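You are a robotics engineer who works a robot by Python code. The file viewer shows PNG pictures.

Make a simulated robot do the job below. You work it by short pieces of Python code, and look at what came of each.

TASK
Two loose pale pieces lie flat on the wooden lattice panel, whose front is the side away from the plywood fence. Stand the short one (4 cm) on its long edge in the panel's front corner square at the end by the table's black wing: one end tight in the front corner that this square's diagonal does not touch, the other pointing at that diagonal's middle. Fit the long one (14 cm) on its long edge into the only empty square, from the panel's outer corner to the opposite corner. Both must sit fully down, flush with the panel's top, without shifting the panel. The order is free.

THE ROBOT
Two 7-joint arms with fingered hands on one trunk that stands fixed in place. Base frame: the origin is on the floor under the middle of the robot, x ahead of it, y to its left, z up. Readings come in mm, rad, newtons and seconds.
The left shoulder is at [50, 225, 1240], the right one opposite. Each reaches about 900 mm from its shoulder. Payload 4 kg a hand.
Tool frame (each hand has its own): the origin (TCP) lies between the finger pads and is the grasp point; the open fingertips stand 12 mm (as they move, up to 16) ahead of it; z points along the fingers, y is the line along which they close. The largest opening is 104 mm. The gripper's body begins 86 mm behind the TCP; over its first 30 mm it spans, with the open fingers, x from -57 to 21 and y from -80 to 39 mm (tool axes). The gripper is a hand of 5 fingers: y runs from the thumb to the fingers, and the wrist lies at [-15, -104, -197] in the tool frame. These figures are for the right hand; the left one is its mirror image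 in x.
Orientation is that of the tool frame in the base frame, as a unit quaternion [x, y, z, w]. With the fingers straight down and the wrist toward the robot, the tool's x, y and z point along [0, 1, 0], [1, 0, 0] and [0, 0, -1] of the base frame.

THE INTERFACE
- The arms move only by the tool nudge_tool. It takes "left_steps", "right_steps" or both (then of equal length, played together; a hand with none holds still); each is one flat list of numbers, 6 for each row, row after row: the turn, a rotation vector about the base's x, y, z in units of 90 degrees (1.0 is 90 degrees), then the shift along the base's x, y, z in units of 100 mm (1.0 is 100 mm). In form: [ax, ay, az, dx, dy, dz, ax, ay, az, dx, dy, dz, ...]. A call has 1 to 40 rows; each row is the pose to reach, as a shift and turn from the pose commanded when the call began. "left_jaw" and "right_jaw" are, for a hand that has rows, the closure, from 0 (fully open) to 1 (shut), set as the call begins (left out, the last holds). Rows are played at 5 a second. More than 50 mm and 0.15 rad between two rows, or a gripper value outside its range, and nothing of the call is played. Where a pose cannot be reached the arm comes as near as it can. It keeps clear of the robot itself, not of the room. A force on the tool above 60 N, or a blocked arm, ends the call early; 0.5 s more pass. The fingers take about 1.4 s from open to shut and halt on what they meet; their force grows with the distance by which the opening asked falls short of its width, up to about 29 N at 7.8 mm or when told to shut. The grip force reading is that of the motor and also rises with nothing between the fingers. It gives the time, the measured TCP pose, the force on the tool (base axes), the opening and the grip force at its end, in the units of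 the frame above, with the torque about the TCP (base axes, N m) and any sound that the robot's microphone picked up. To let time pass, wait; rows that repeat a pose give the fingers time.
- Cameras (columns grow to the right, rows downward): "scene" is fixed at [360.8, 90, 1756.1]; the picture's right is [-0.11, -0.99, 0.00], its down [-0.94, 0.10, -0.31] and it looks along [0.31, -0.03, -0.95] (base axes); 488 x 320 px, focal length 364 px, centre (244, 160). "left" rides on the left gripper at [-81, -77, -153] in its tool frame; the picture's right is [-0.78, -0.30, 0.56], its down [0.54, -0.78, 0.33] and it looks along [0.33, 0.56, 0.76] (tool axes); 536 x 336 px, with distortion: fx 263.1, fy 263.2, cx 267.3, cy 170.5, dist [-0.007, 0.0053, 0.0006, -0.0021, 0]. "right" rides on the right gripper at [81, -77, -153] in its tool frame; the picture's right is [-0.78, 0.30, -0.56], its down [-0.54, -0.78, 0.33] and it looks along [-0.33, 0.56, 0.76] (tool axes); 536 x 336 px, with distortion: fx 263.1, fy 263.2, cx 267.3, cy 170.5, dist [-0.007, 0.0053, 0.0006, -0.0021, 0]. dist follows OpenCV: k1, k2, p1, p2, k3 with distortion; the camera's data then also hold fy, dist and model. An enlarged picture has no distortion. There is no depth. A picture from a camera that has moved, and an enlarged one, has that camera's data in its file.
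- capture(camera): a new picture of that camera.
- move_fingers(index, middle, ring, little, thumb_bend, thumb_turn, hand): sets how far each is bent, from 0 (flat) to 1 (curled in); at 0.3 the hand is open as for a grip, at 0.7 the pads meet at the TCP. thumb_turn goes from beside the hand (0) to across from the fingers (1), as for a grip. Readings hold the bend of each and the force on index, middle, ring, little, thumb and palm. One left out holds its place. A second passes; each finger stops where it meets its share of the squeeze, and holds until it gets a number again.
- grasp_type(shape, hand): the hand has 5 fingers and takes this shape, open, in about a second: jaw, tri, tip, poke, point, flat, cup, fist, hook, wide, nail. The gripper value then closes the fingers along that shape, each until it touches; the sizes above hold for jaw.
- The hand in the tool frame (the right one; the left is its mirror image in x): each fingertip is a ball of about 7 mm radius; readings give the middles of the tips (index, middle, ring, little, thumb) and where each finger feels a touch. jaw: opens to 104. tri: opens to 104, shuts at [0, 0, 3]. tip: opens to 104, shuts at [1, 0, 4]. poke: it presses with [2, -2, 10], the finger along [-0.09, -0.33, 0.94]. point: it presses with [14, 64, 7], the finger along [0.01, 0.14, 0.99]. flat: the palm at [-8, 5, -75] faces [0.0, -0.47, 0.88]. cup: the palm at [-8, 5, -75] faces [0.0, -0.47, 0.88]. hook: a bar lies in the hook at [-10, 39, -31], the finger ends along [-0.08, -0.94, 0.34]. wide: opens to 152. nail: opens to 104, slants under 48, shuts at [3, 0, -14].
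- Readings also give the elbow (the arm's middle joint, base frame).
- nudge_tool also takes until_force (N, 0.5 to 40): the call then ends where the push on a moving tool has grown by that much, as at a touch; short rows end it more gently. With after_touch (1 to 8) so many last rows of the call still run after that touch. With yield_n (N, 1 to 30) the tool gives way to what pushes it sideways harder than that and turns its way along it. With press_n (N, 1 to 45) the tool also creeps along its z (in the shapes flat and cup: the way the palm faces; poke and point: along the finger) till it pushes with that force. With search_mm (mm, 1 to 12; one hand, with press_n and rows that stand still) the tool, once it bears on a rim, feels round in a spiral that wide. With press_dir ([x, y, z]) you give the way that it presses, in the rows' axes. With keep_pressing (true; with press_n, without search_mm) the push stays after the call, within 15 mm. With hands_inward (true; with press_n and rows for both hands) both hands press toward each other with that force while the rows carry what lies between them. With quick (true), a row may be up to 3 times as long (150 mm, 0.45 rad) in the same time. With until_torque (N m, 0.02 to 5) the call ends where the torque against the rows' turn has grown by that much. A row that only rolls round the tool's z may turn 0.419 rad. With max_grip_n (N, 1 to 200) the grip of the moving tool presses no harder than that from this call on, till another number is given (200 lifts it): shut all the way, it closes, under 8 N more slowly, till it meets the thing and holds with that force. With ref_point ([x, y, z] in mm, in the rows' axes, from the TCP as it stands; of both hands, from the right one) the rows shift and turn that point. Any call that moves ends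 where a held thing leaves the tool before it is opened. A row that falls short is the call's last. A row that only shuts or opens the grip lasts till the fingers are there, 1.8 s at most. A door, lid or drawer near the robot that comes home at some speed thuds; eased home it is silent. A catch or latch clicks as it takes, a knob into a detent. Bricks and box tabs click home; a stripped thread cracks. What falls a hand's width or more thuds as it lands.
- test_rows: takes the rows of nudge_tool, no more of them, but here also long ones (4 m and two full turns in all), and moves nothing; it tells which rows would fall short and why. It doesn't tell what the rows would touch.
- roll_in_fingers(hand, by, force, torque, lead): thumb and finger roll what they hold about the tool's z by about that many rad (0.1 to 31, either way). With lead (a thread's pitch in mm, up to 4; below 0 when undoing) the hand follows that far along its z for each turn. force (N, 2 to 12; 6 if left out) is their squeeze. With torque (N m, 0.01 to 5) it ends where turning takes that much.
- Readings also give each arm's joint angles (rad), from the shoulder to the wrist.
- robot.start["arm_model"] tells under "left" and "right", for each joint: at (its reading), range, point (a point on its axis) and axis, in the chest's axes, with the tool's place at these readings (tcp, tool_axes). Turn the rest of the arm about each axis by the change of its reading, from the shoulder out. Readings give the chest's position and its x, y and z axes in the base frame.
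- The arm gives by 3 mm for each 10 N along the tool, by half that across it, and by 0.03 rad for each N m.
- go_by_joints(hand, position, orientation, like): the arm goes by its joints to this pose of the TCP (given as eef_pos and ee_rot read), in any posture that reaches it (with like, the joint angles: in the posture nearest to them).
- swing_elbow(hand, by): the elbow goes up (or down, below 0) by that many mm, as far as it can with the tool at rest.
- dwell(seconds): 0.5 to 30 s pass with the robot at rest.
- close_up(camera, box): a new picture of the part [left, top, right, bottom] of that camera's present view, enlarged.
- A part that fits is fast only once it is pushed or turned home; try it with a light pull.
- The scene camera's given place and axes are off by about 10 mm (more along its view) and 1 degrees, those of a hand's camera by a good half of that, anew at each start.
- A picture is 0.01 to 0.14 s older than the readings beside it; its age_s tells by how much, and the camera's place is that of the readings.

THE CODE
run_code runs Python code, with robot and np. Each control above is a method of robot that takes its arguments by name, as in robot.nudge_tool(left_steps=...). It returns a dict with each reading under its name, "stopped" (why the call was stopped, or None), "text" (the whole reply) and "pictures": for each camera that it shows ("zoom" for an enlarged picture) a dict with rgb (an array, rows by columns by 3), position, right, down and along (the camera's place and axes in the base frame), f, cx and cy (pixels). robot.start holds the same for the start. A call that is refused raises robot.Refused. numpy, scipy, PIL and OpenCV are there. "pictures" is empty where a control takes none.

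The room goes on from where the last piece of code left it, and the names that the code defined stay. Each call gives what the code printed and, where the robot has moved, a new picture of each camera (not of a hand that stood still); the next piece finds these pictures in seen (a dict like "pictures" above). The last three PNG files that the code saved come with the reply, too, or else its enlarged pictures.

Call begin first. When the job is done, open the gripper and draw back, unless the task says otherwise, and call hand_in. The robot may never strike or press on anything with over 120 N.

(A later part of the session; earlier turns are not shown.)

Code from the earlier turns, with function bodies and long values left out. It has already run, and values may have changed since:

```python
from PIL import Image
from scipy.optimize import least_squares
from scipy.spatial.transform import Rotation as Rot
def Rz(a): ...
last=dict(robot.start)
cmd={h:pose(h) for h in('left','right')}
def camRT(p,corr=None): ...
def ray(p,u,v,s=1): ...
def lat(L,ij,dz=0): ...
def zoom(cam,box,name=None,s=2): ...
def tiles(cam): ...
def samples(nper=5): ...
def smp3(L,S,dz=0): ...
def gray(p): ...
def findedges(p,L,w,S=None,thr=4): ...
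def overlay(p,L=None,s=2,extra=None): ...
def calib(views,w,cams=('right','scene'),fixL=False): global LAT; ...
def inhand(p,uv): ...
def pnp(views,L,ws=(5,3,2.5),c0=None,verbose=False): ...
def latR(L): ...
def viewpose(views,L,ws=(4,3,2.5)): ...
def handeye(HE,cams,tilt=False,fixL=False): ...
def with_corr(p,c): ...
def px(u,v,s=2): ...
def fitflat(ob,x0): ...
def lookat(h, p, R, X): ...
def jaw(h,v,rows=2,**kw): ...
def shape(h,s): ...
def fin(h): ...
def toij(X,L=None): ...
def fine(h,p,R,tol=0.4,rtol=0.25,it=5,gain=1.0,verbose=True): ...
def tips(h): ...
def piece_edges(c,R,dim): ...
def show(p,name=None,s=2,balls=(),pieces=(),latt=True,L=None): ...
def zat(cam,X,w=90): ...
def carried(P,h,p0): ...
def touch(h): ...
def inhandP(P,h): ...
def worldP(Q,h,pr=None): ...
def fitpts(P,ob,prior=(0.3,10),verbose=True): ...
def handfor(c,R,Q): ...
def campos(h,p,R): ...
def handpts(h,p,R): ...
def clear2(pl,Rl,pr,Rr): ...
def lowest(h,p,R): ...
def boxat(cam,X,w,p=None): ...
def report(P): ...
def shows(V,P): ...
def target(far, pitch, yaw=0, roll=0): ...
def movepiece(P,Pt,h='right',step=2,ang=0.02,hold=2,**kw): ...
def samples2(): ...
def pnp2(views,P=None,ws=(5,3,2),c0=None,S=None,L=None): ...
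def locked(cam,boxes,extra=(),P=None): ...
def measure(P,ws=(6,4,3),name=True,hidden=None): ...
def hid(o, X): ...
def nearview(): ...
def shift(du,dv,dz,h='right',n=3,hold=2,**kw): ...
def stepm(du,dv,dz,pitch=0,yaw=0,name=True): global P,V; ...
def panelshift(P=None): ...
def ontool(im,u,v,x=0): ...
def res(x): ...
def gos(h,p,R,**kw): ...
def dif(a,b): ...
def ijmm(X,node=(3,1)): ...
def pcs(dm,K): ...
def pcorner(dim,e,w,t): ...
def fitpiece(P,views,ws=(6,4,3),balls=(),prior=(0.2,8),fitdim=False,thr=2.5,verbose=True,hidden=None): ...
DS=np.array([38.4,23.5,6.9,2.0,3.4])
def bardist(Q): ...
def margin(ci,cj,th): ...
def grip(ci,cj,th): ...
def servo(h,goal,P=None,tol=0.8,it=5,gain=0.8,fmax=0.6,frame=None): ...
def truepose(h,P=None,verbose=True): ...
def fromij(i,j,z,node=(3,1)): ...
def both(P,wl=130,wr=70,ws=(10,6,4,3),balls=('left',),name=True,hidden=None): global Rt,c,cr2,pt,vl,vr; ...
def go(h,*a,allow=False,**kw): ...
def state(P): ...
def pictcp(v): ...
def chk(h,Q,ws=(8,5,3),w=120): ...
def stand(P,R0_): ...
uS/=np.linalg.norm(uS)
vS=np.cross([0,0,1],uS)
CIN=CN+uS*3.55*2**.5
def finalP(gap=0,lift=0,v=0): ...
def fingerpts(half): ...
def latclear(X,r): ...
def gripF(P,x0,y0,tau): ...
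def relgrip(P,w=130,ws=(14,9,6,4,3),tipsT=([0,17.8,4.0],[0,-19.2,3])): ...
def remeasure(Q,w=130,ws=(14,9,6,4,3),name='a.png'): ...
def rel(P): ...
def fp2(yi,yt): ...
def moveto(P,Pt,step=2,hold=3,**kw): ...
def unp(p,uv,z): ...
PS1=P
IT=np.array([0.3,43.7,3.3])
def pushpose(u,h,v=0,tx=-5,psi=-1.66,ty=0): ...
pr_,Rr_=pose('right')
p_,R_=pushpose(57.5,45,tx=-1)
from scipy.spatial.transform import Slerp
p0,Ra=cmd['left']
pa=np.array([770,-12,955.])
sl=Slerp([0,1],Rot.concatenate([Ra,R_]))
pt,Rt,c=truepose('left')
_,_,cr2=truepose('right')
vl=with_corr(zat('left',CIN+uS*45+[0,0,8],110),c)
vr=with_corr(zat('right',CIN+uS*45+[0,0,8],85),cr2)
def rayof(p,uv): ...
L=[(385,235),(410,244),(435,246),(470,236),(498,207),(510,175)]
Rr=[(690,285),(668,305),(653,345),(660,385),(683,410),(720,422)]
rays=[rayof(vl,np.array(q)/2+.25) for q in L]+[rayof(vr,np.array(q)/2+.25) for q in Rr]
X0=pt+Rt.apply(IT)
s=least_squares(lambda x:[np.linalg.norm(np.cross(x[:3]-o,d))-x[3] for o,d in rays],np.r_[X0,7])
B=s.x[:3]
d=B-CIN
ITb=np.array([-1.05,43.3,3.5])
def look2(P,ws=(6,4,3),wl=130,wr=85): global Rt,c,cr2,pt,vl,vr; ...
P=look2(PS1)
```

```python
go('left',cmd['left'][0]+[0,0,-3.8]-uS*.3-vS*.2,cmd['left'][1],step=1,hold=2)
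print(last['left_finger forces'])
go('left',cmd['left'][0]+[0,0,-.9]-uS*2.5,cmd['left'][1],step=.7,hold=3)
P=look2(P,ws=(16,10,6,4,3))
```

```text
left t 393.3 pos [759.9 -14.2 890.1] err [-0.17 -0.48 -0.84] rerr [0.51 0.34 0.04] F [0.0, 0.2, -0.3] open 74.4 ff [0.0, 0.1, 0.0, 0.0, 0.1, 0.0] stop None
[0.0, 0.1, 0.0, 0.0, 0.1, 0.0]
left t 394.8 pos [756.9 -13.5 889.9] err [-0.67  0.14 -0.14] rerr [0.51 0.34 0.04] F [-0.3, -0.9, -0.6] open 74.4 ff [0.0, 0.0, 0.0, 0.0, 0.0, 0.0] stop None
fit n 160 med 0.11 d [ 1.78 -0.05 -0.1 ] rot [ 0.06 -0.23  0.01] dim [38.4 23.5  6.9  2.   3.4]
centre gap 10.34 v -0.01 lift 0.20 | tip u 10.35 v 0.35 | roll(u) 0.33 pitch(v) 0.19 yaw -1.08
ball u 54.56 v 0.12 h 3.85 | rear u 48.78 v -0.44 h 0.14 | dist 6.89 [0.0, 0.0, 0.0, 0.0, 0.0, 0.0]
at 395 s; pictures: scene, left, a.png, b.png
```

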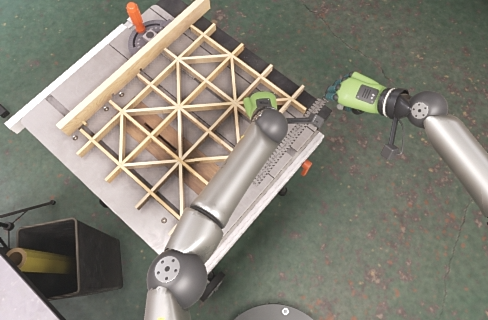

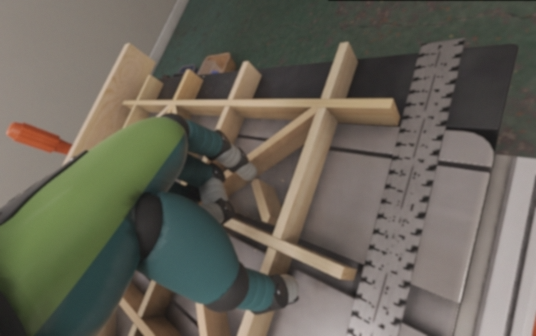

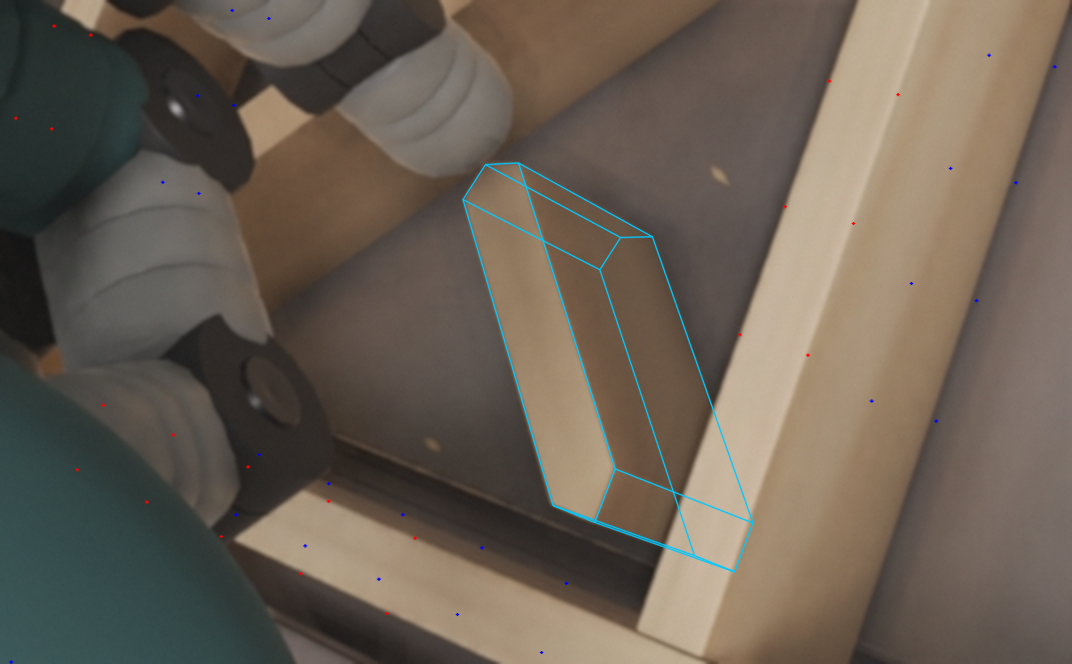

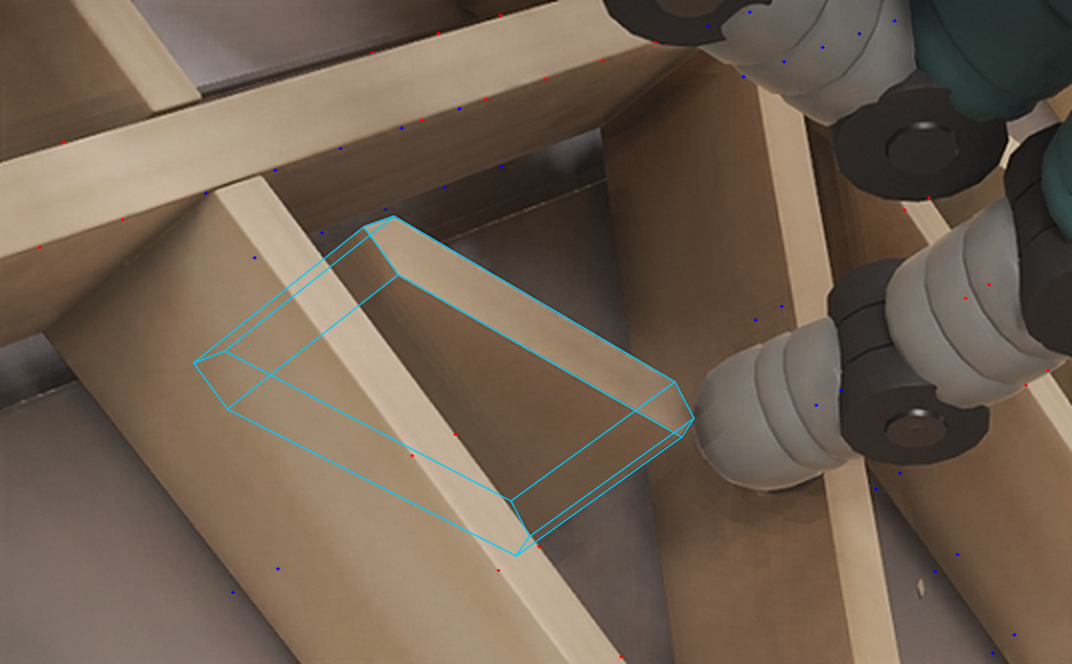

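```python
go('left',cmd['left'][0]+[0,0,-.3]-uS*4.5+vS*.15,cmd['left'][1],step=.7,hold=3)
P=look2((P[0]-uS*4.4,P[1],DS),ws=(10,6,4,3))
```

```text
left t 396.9 pos [750.3 -13.  888.7] err [-2.77  0.36 -1.04] rerr [0.51 0.34 0.04] F [-0.5, 0.1, -0.6] open 74.4 ff [0.1, 0.1, 0.0, 0.0, 0.0, 0.0] stop None
fit n 141 med 0.13 d [-0.11  0.03 -1.46] rot [-0.04 -3.29 -0.11] dim [38.4 23.5  6.9  2.   3.4]
centre gap 6.03 v -1.47 lift 0.22 | tip u 6.09 v -0.00 | roll(u) 0.37 pitch(v) 0.08 yaw -4.37
ball u 49.77 v 0.41 h 3.01 | rear u 44.39 v -3.01 h 0.19 | dist 6.97 [0.1, 0.1, 0.0, 0.0, 0.0, 0.0]
at 397 s; pictures: scene, left, a.png, b.png
```

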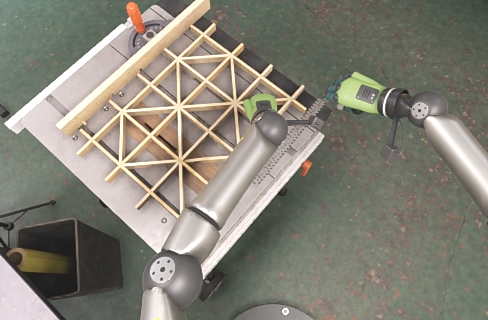

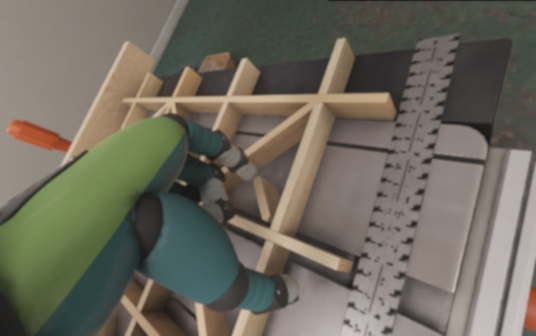

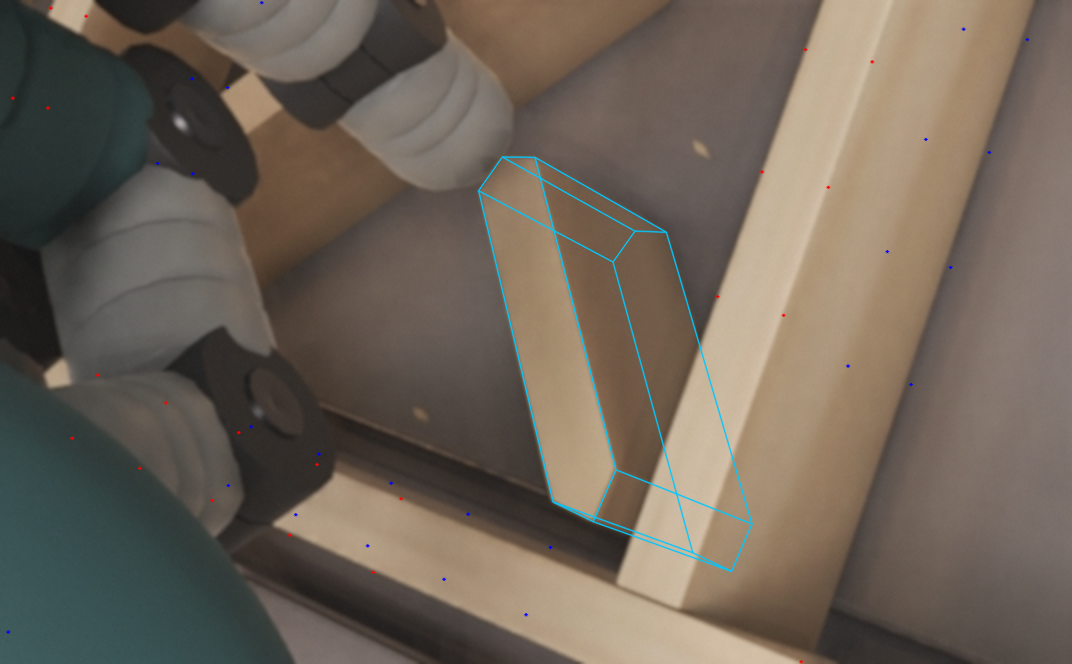

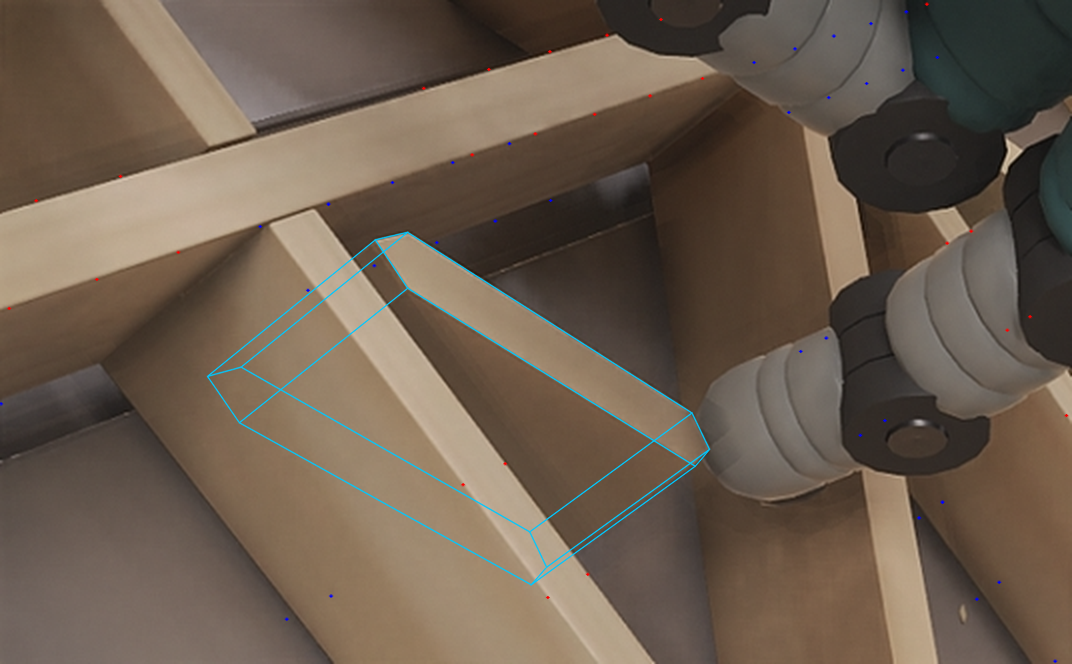

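```python
go('left',cmd['left'][0]+uS*2.2,cmd['left'][1],step=1.1,hold=0,quiet=True)
go('left',cmd['left'][0]-vS*4.8,cmd['left'][1],step=1.2,hold=3)
P=look2(P)
```

```text
left t 399.0 pos [753.9 -19.2 888.9] err [-1.23 -0.98 -0.84] rerr [0.51 0.34 0.04] F [-0.2, -0.1, 0.2] open 74.4 ff [0.0, 0.1, 0.1, 0.1, 0.0, 0.0] stop None
fit n 142 med 0.09 d [-0.12 -0.13  0.1 ] rot [0.01 0.04 0.06] dim [38.4 23.5  6.9  2.   3.4]
centre gap 6.16 v -1.37 lift 0.09 | tip u 6.21 v 0.08 | roll(u) 0.36 pitch(v) 0.14 yaw -4.33
ball u 52.04 v -5.12 h 3.29 | rear u 44.53 v -2.90 h 0.04 | dist 8.48 [0.0, 0.1, 0.1, 0.1, 0.0, 0.0]
at 399 s; pictures: scene, left, a.png, b.png
```

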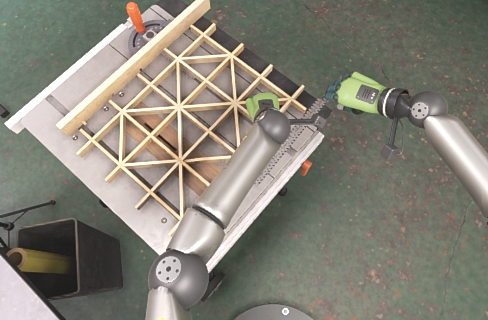

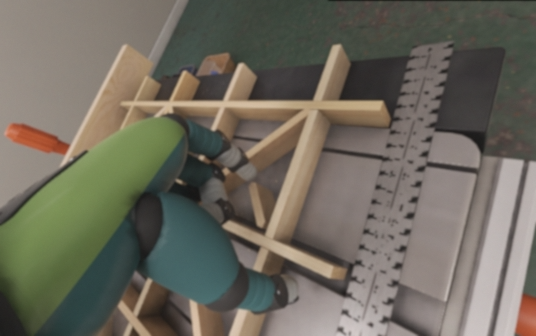

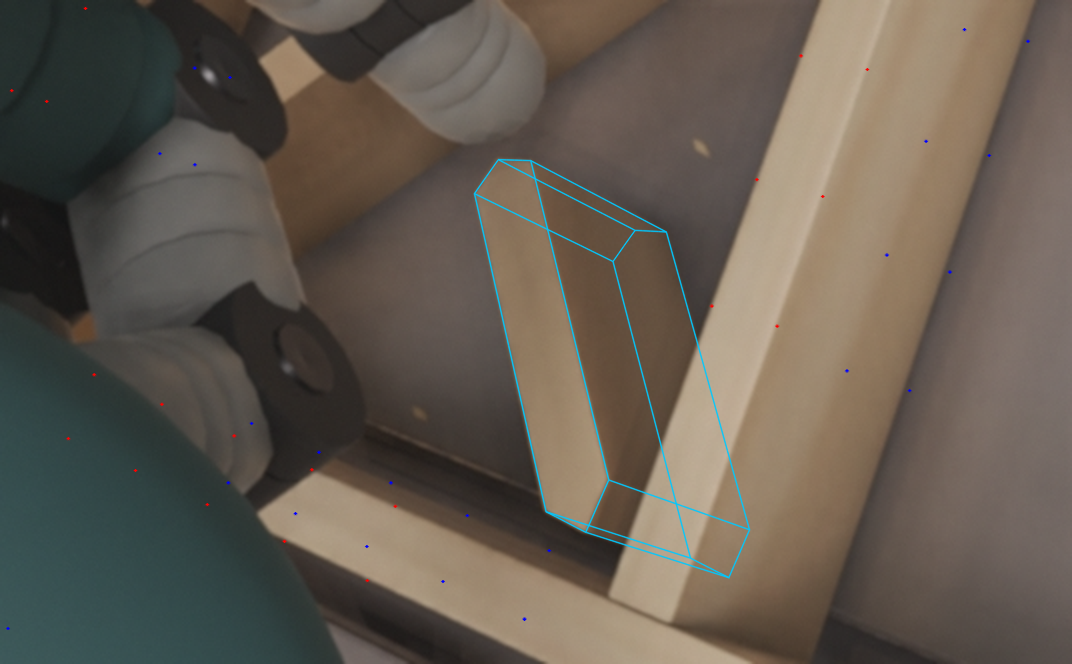

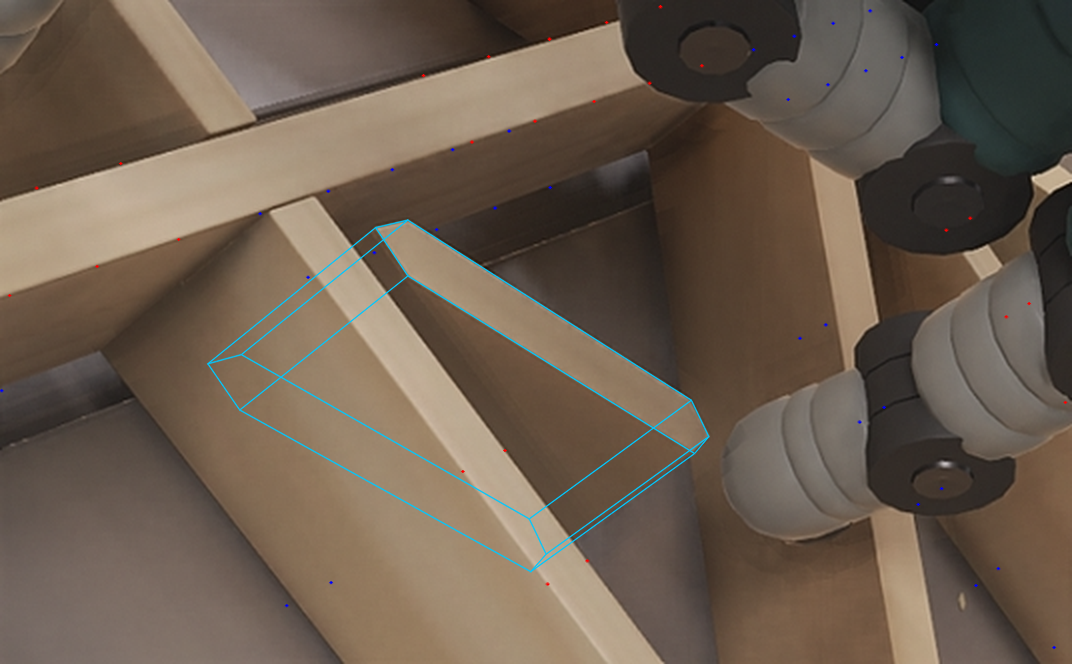

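```python
go('left',cmd['left'][0]-uS*3.9+vS*.8,cmd['left'][1],step=.7,hold=3)
P=look2((P[0]-uS*1.8+vS*.7,Rz(2)*P[1],DS),ws=(10,6,4,3))
```

```text
left t 400.9 pos [751.2 -16.7 889.8] err [-0.06  0.61  0.06] rerr [0.51 0.34 0.04] F [0.2, 0.0, 0.1] open 74.4 ff [0.0, 0.1, 0.0, 0.0, 0.1, 0.1] stop None
fit n 138 med 0.11 d [ 0.22 -0.02 -0.37] rot [ 0.   -1.2  -0.06] dim [38.4 23.5  6.9  2.   3.4]
centre gap 4.13 v -1.03 lift 0.06 | tip u 4.16 v 0.15 | roll(u) 0.35 pitch(v) 0.09 yaw -3.53
ball u 48.54 v -3.06 h 3.13 | rear u 42.50 v -2.28 h 0.03 | dist 6.83 [0.0, 0.1, 0.0, 0.0, 0.1, 0.1]
at 401 s; pictures: scene, left, a.png, b.png
```

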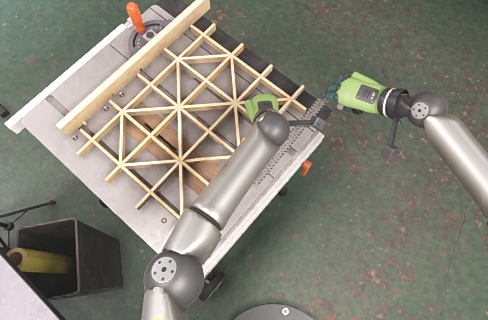

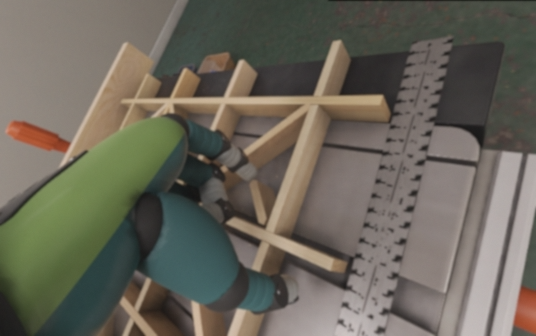

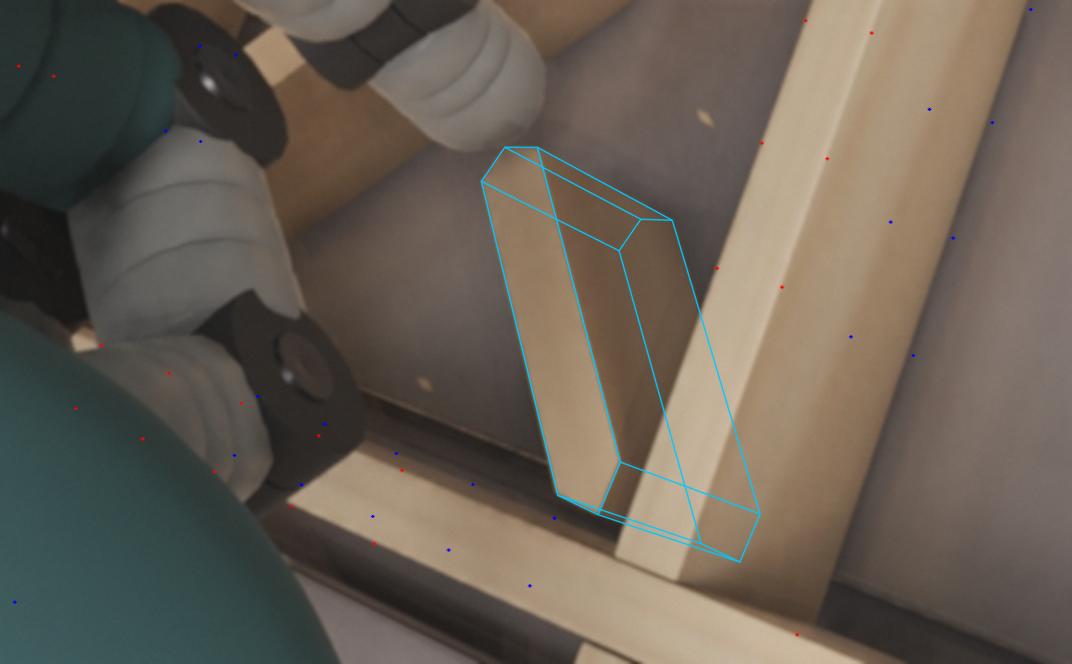

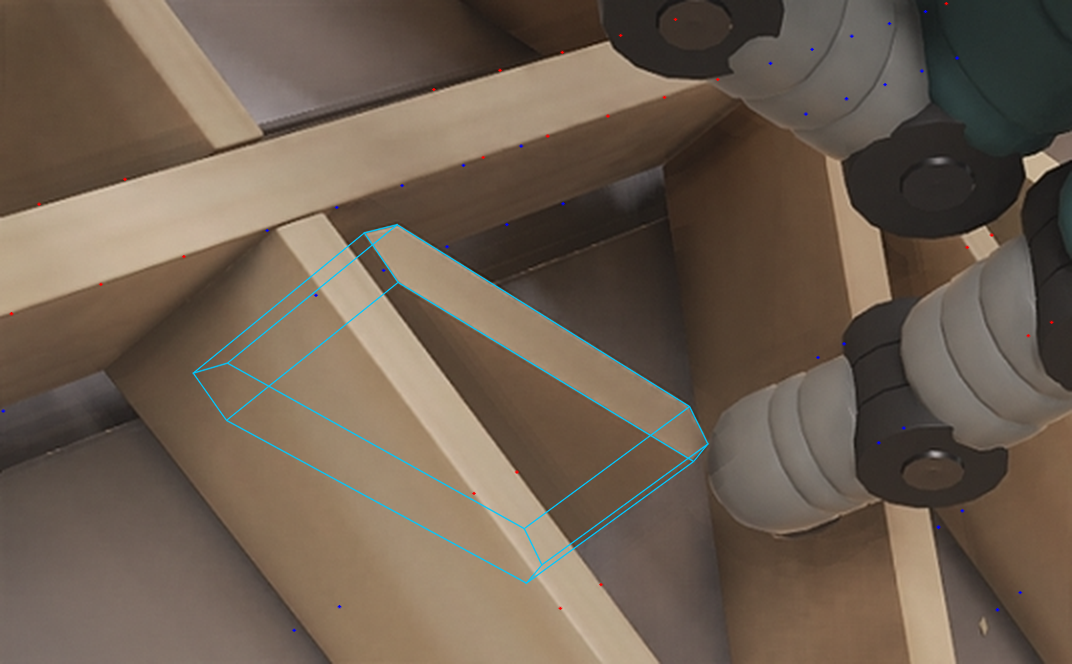

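```python
go('left',cmd['left'][0]-uS*2.2-vS*.7,cmd['left'][1],step=.7,hold=3)
P=look2((P[0]-uS*2+vS*.5,Rz(1.5)*P[1],DS),ws=(10,6,4,3))
```

```text
left t 402.4 pos [748.6 -17.5 889. ] err [-0.44  0.45 -0.74] rerr [0.51 0.34 0.04] F [0.6, -0.4, -0.5] open 74.4 ff [0.1, 0.0, 0.0, 0.0, 0.1, 0.0] stop None
fit n 129 med 0.12 d [ 0.1   0.1  -0.26] rot [-0.   -1.17  0.02] dim [38.4 23.5  6.9  2.   3.4]
centre gap 2.02 v -0.79 lift 0.16 | tip u 2.05 v 0.28 | roll(u) 0.35 pitch(v) 0.11 yaw -3.20
ball u 46.43 v -3.92 h 2.96 | rear u 40.41 v -1.93 h 0.12 | dist 6.95 [0.1, 0.0, 0.0, 0.0, 0.1, 0.0]
at 402 s; pictures: scene, a.png, b.png
```

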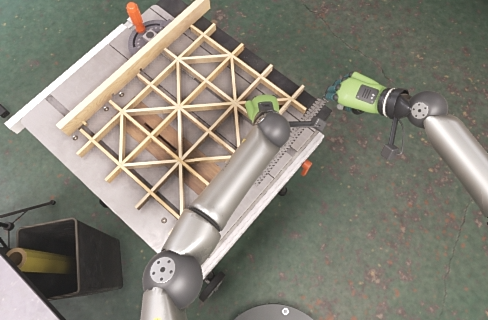

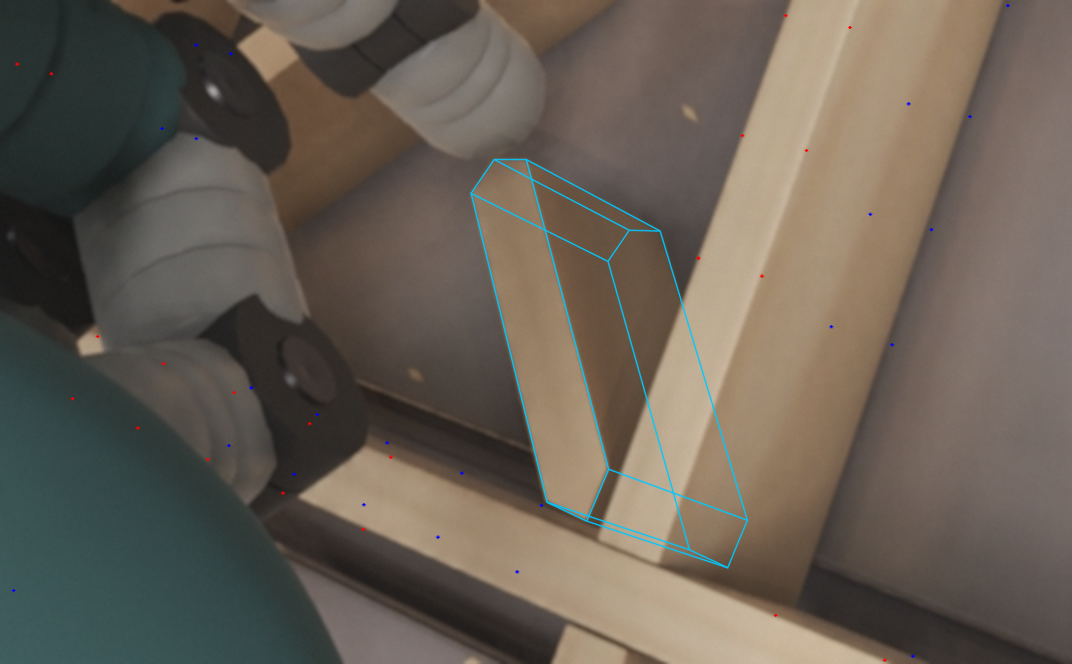

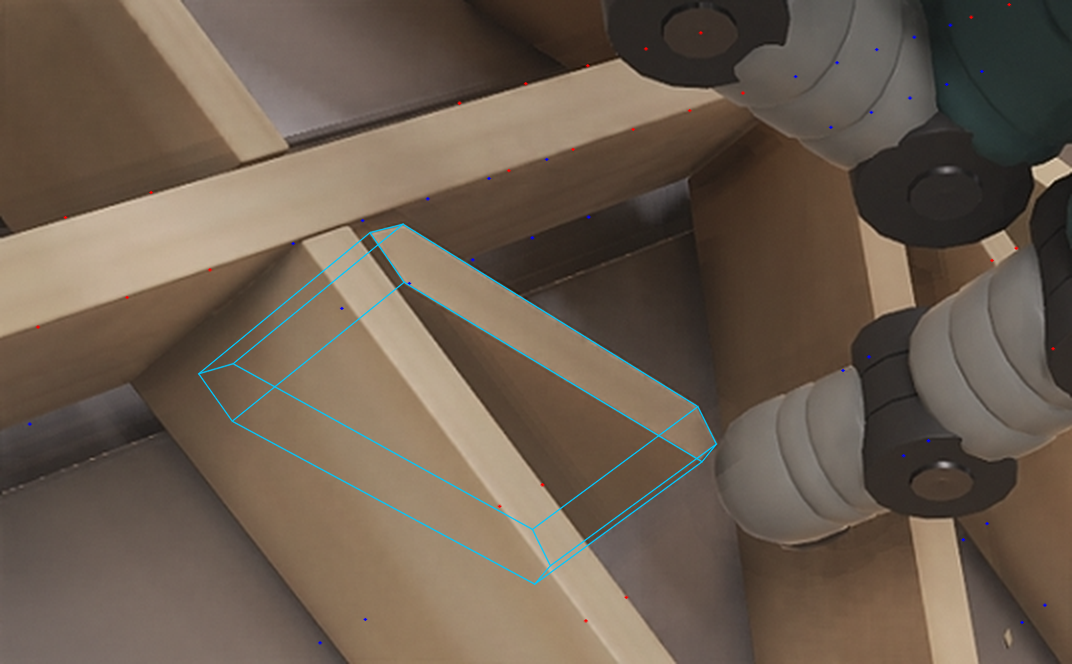

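```python
go('left',cmd['left'][0]-uS*1.6-vS*.1,cmd['left'][1],step=.6,hold=3)
P=look2((P[0]-uS*1.3+vS*.4,Rz(1.)*P[1],DS),ws=(8,6,4,3))
```

```text
left t 403.7 pos [745.9 -16.6 888.7] err [-1.54  1.4  -1.04] rerr [0.51 0.34 0.04] F [-0.5, 0.3, -0.1] open 74.4 ff [0.1, 0.0, 0.1, 0.1, 0.0, 0.1] stop None
fit n 125 med 0.13 d [ 0.39 -0.18  0.43] rot [0.08 1.69 0.18] dim [38.4 23.5  6.9  2.   3.4]
centre gap 0.35 v 0.06 lift -0.02 | tip u 0.35 v 0.23 | roll(u) 0.28 pitch(v) 0.29 yaw -0.51
ball u 44.18 v -3.97 h 2.01 | rear u 38.81 v -0.17 h -0.11 | dist 6.91 [0.1, 0.0, 0.1, 0.1, 0.0, 0.1]
at 404 s; pictures: scene, a.png, b.png
```

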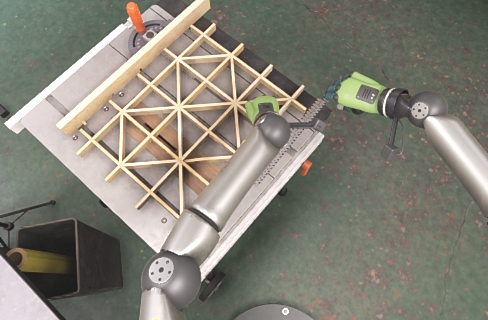

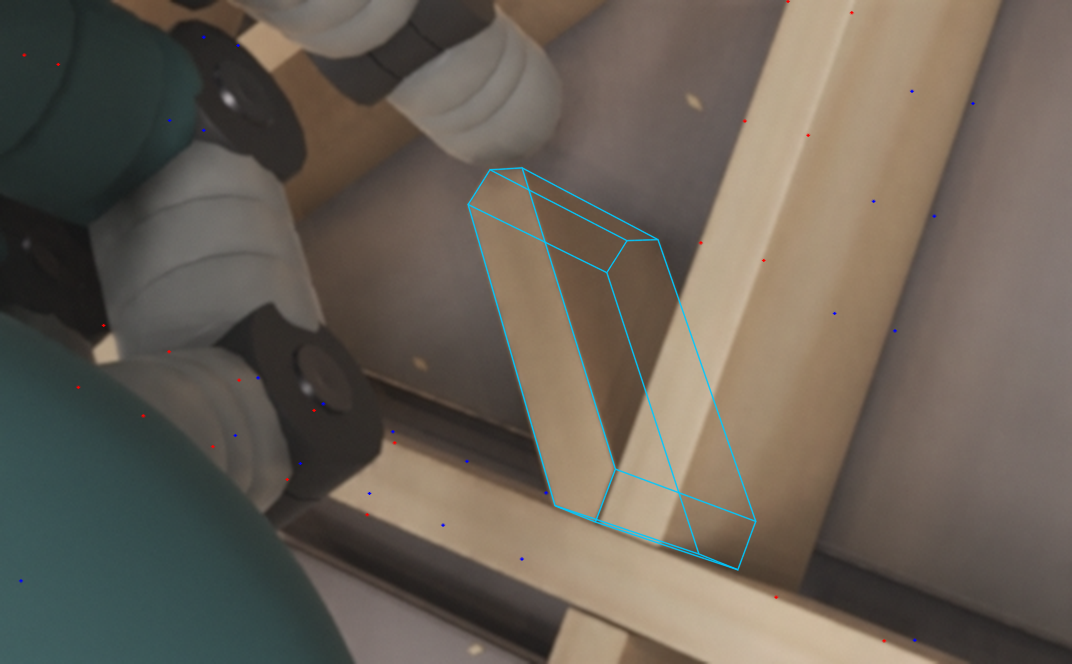

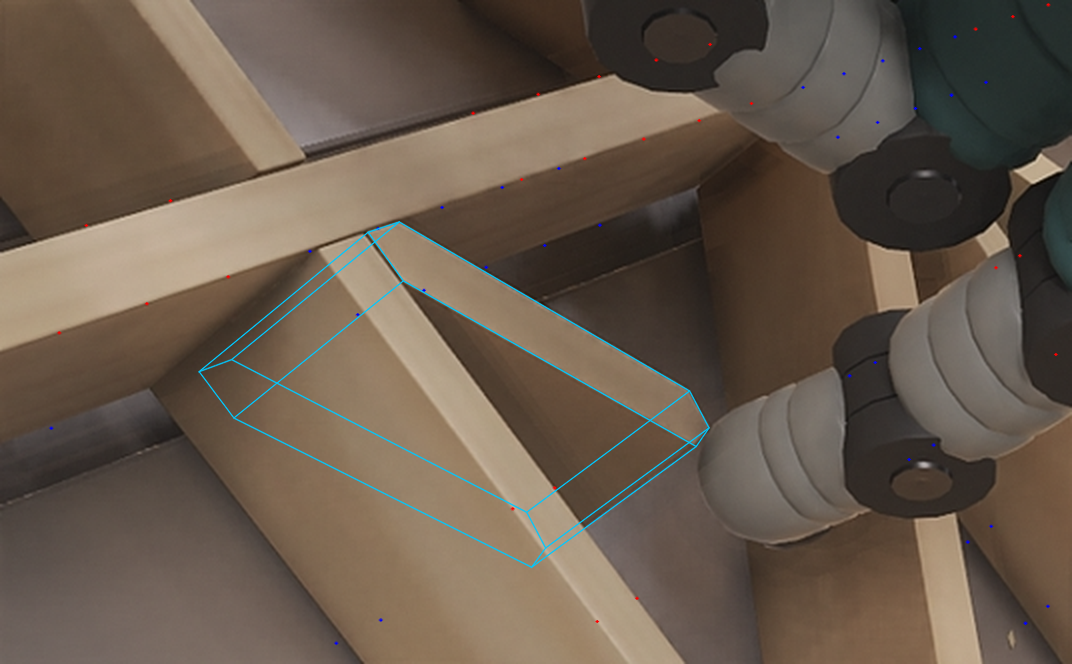

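```python
ref=zat('right',CIN,45); Image.fromarray(ref['rgb']).resize((1072,ref['rgb'].shape[0]*2),Image.LANCZOS).save('c.png')
go('left',cmd['left'][0]+uS*3.4+[0,0,.6],cmd['left'][1],step=1.2,hold=0,quiet=True)
go('left',cmd['left'][0]+vS*3.3,cmd['left'][1],step=1.1,hold=0,quiet=True)
go('left',cmd['left'][0]-uS*1.2,cmd['left'][1],step=.6,hold=3)
P=look2(P)
```

```text
left t 406.5 pos [749.1 -13.7 889.3] err [-0.63  1.07 -1.04] rerr [0.51 0.34 0.04] F [0.2, -0.9, -0.6] open 74.4 ff [0.1, 0.0, 0.0, 0.0, 0.0, 0.0] stop None
fit n 140 med 0.12 d [ 0.19  0.2  -0.19] rot [0.05 0.03 0.01] dim [38.4 23.5  6.9  2.   3.4]
centre gap 0.16 v -0.13 lift 0.18 | tip u 0.16 v 0.03 | roll(u) 0.23 pitch(v) 0.30 yaw -0.48
ball u 46.61 v -1.28 h 3.09 | rear u 38.62 v -0.34 h 0.08 | dist 8.59 [0.1, 0.0, 0.0, 0.0, 0.0, 0.0]
at 407 s; pictures: scene, c.png, a.png, b.png
```

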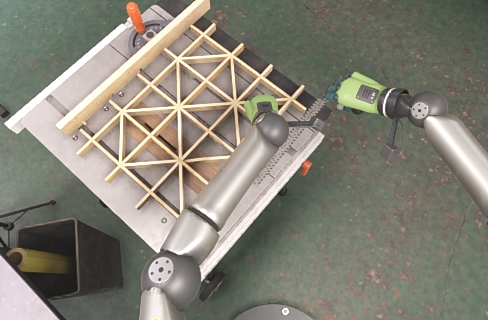

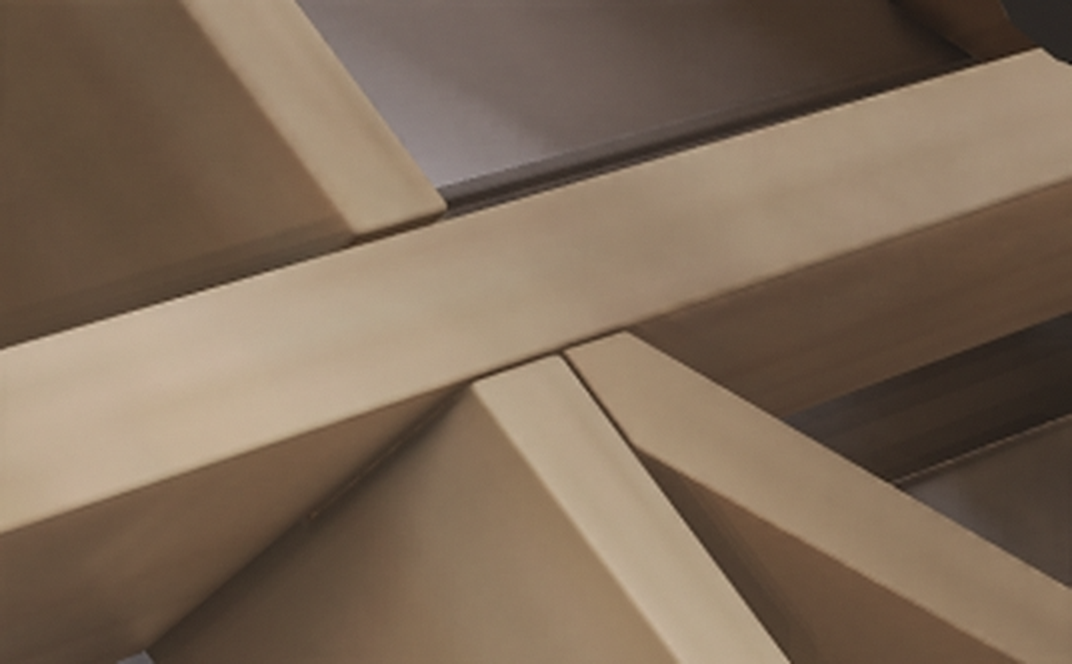

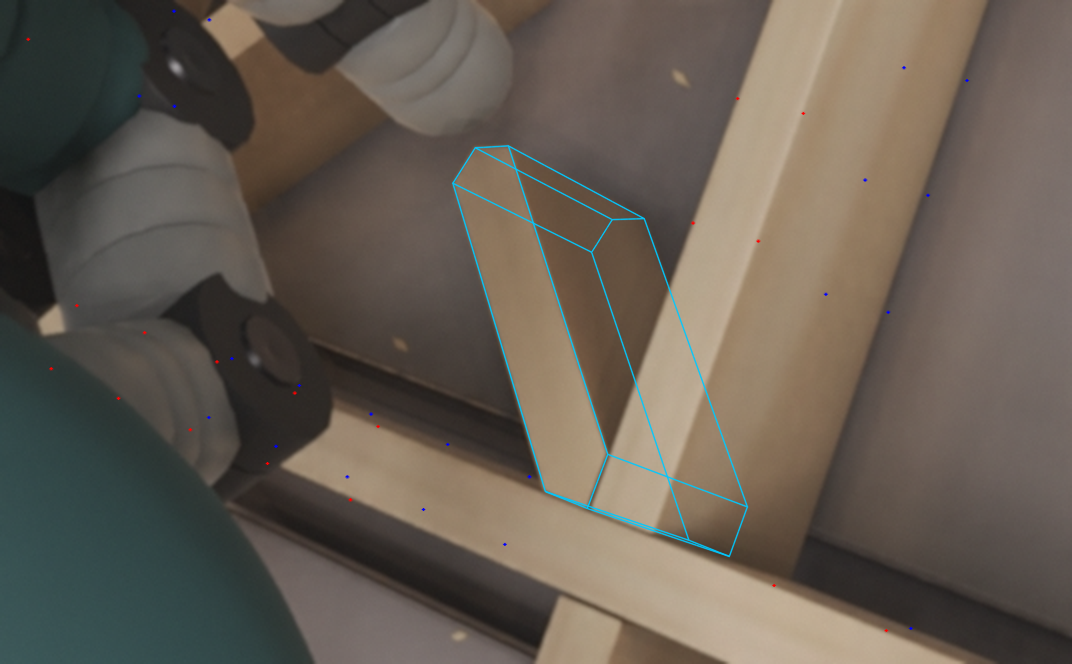

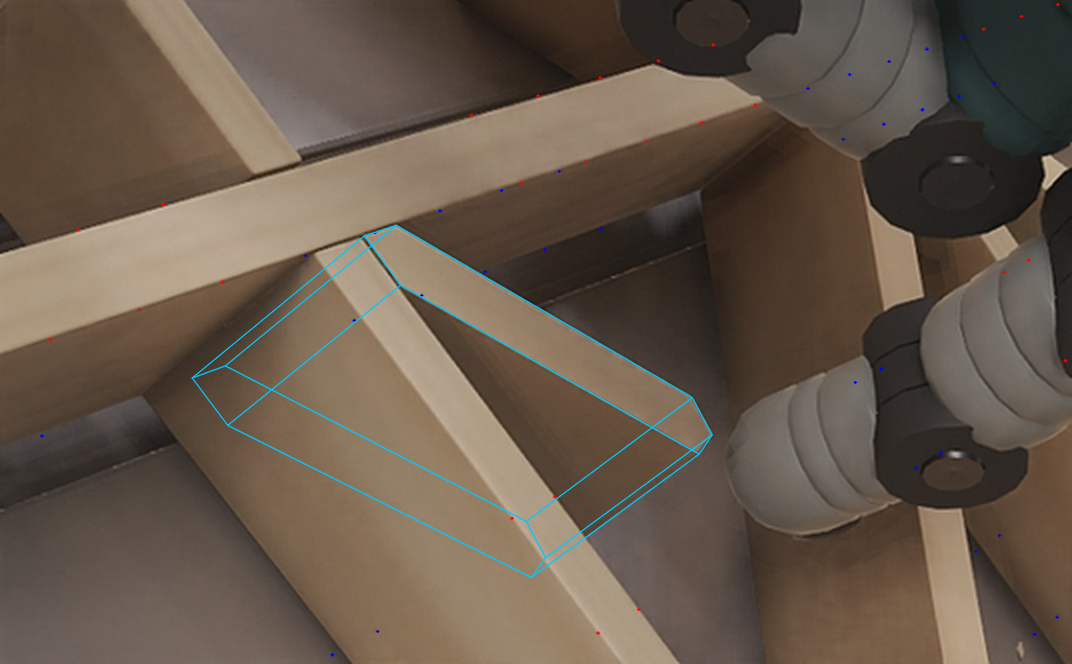

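```python
refbox=None
go('left',cmd['left'][0]-uS*1.4+vS*.4,cmd['left'][1],step=.7,hold=2,quiet=True)
ims=[ref['rgb']]
for k in range(4):
    go('left',cmd['left'][0]-uS*.5+vS*.1,cmd['left'][1],step=.5,hold=3,quiet=True)
    pt,Rt,c=truepose('left',P,verbose=False); d=pt+Rt.apply(ITb)-CIN
    print('ball u %.2f v %.2f h %.2f'%(d@uS,d@vS,d[2]),last['left_finger forces'],last['left_mean force'])
    if last['left_finger forces'][0]>=.3 or d@uS<44.35: break
P=look2(P)
z=zat('right',CIN,45); Image.fromarray(z['rgb']).resize((1072,z['rgb'].shape[0]*2),Image.LANCZOS).save('c.png')
```

```text
ball u 44.59 v 0.09 h 3.06 [0.0, 0.0, 0.1, 0.0, 0.0, 0.1] [0.06, -0.03, 0.39]
ball u 44.45 v -0.20 h 3.50 [0.0, 0.1, 0.0, 0.1, 0.1, 0.0] [-0.03, -0.34, -0.1]
ball u 43.89 v -0.39 h 3.55 [0.0, 0.0, 0.0, 0.1, 0.0, 0.0] [0.07, 0.31, -0.14]
fit n 132 med 0.12 d [ 0.37 -0.05  0.01] rot [-0.19 -0.51 -0.77] dim [38.4 23.5  6.9  2.   3.4]
centre gap -0.20 v -0.12 lift 0.14 | tip u -0.20 v 0.21 | roll(u) 0.42 pitch(v) -0.47 yaw -0.99
ball u 43.91 v -0.39 h 3.52 | rear u 38.10 v -0.54 h 0.29 | dist 6.65 [0.0, 0.0, 0.0, 0.1, 0.0, 0.0]
at 411 s; pictures: scene, a.png, b.png, c.png
```

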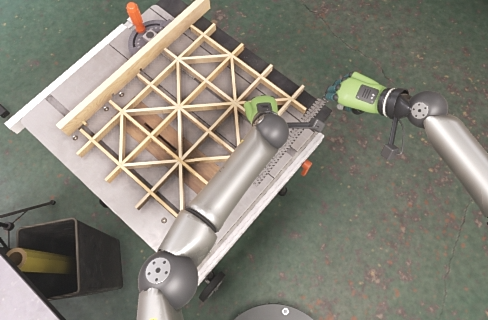

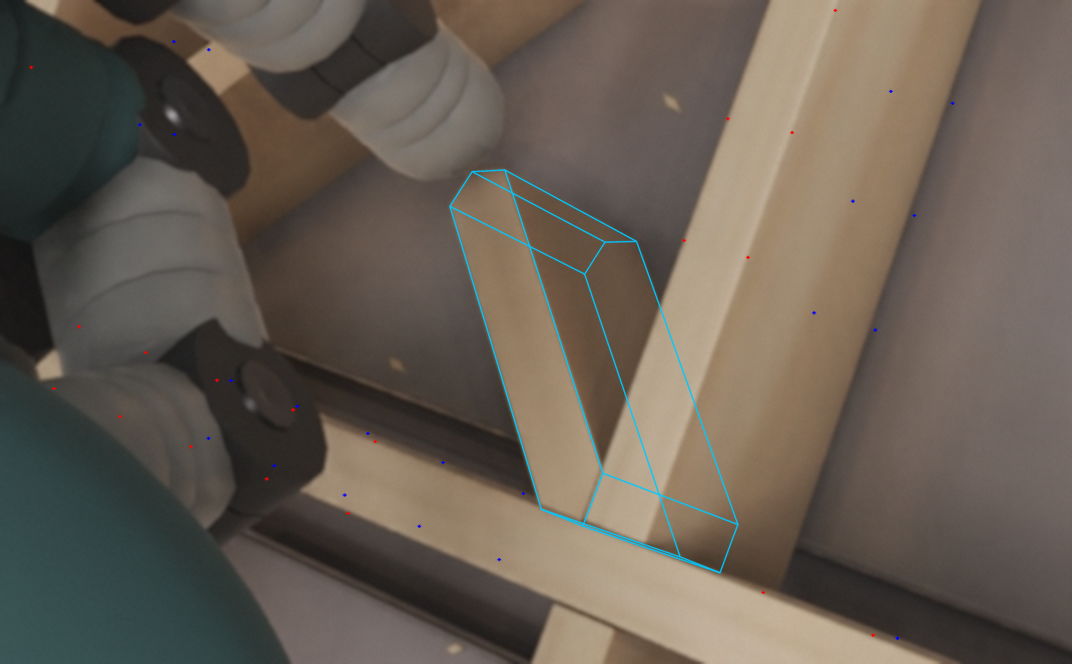

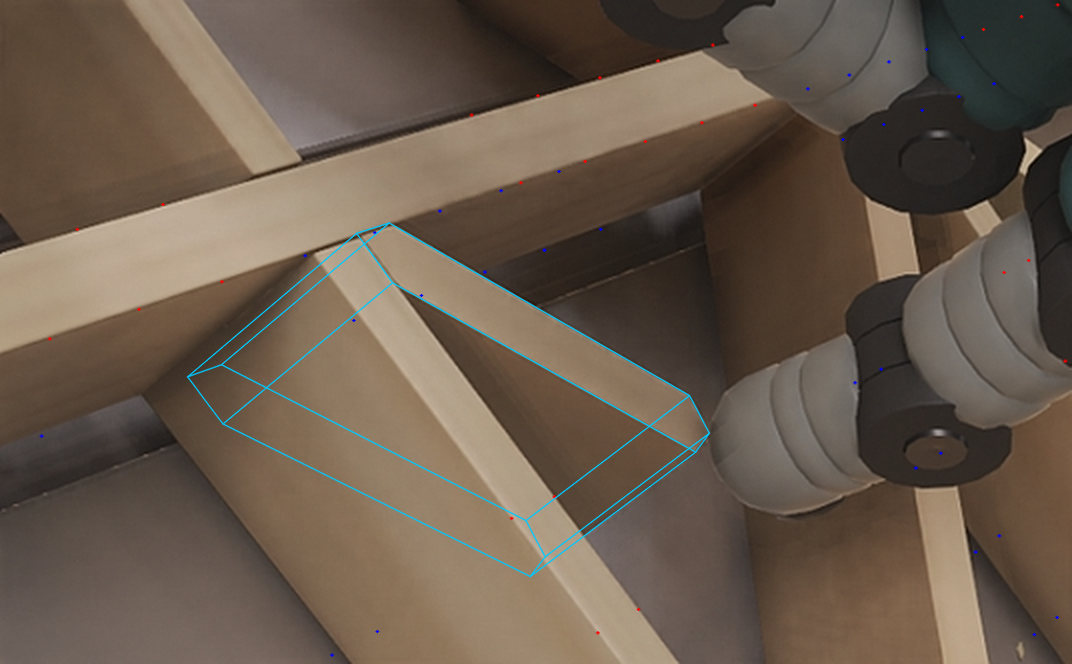

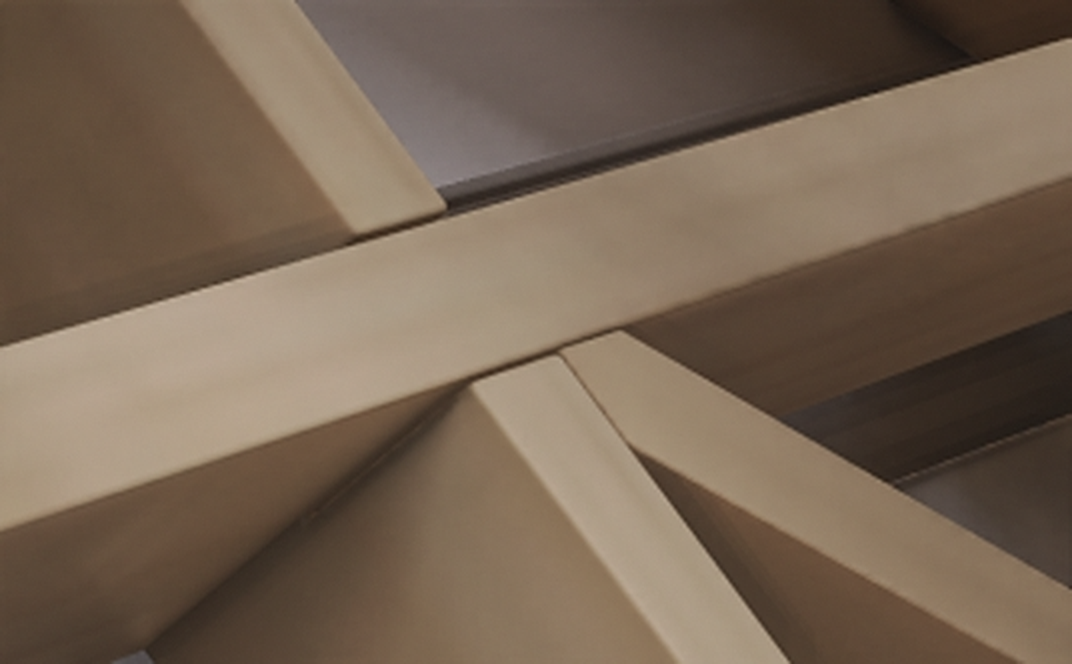

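```python
z0=z
go('left',cmd['left'][0]-uS*.5,cmd['left'][1],step=.5,hold=3,quiet=True)
pt,Rt,c=truepose('left',P,verbose=False); d=pt+Rt.apply(ITb)-CIN
print('ball u %.2f v %.2f h %.2f'%(d@uS,d@vS,d[2]),last['left_finger forces'],last['left_mean force'],touch('left'))
z=zat('right',CIN,45); Image.fromarray(z['rgb']).resize((1072,z['rgb'].shape[0]*2),Image.LANCZOS).save('c.png')
P=look2(P)
```

```text
ball u 43.54 v -0.78 h 3.77 [0.1, 0.0, 0.1, 0.0, 0.1, 0.0] [-0.11, 0.04, -0.22] []
fit n 126 med 0.1 d [0.06 0.03 0.04] rot [-0.04  0.2   0.05] dim [38.4 23.5  6.9  2.   3.4]
centre gap -0.27 v -0.08 lift 0.17 | tip u -0.27 v 0.19 | roll(u) 0.46 pitch(v) -0.41 yaw -0.79
ball u 43.55 v -0.78 h 3.76 | rear u 38.04 v -0.44 h 0.31 | dist 6.51 [0.1, 0.0, 0.1, 0.0, 0.1, 0.0]
at 412 s; pictures: scene, c.png, a.png, b.png
```

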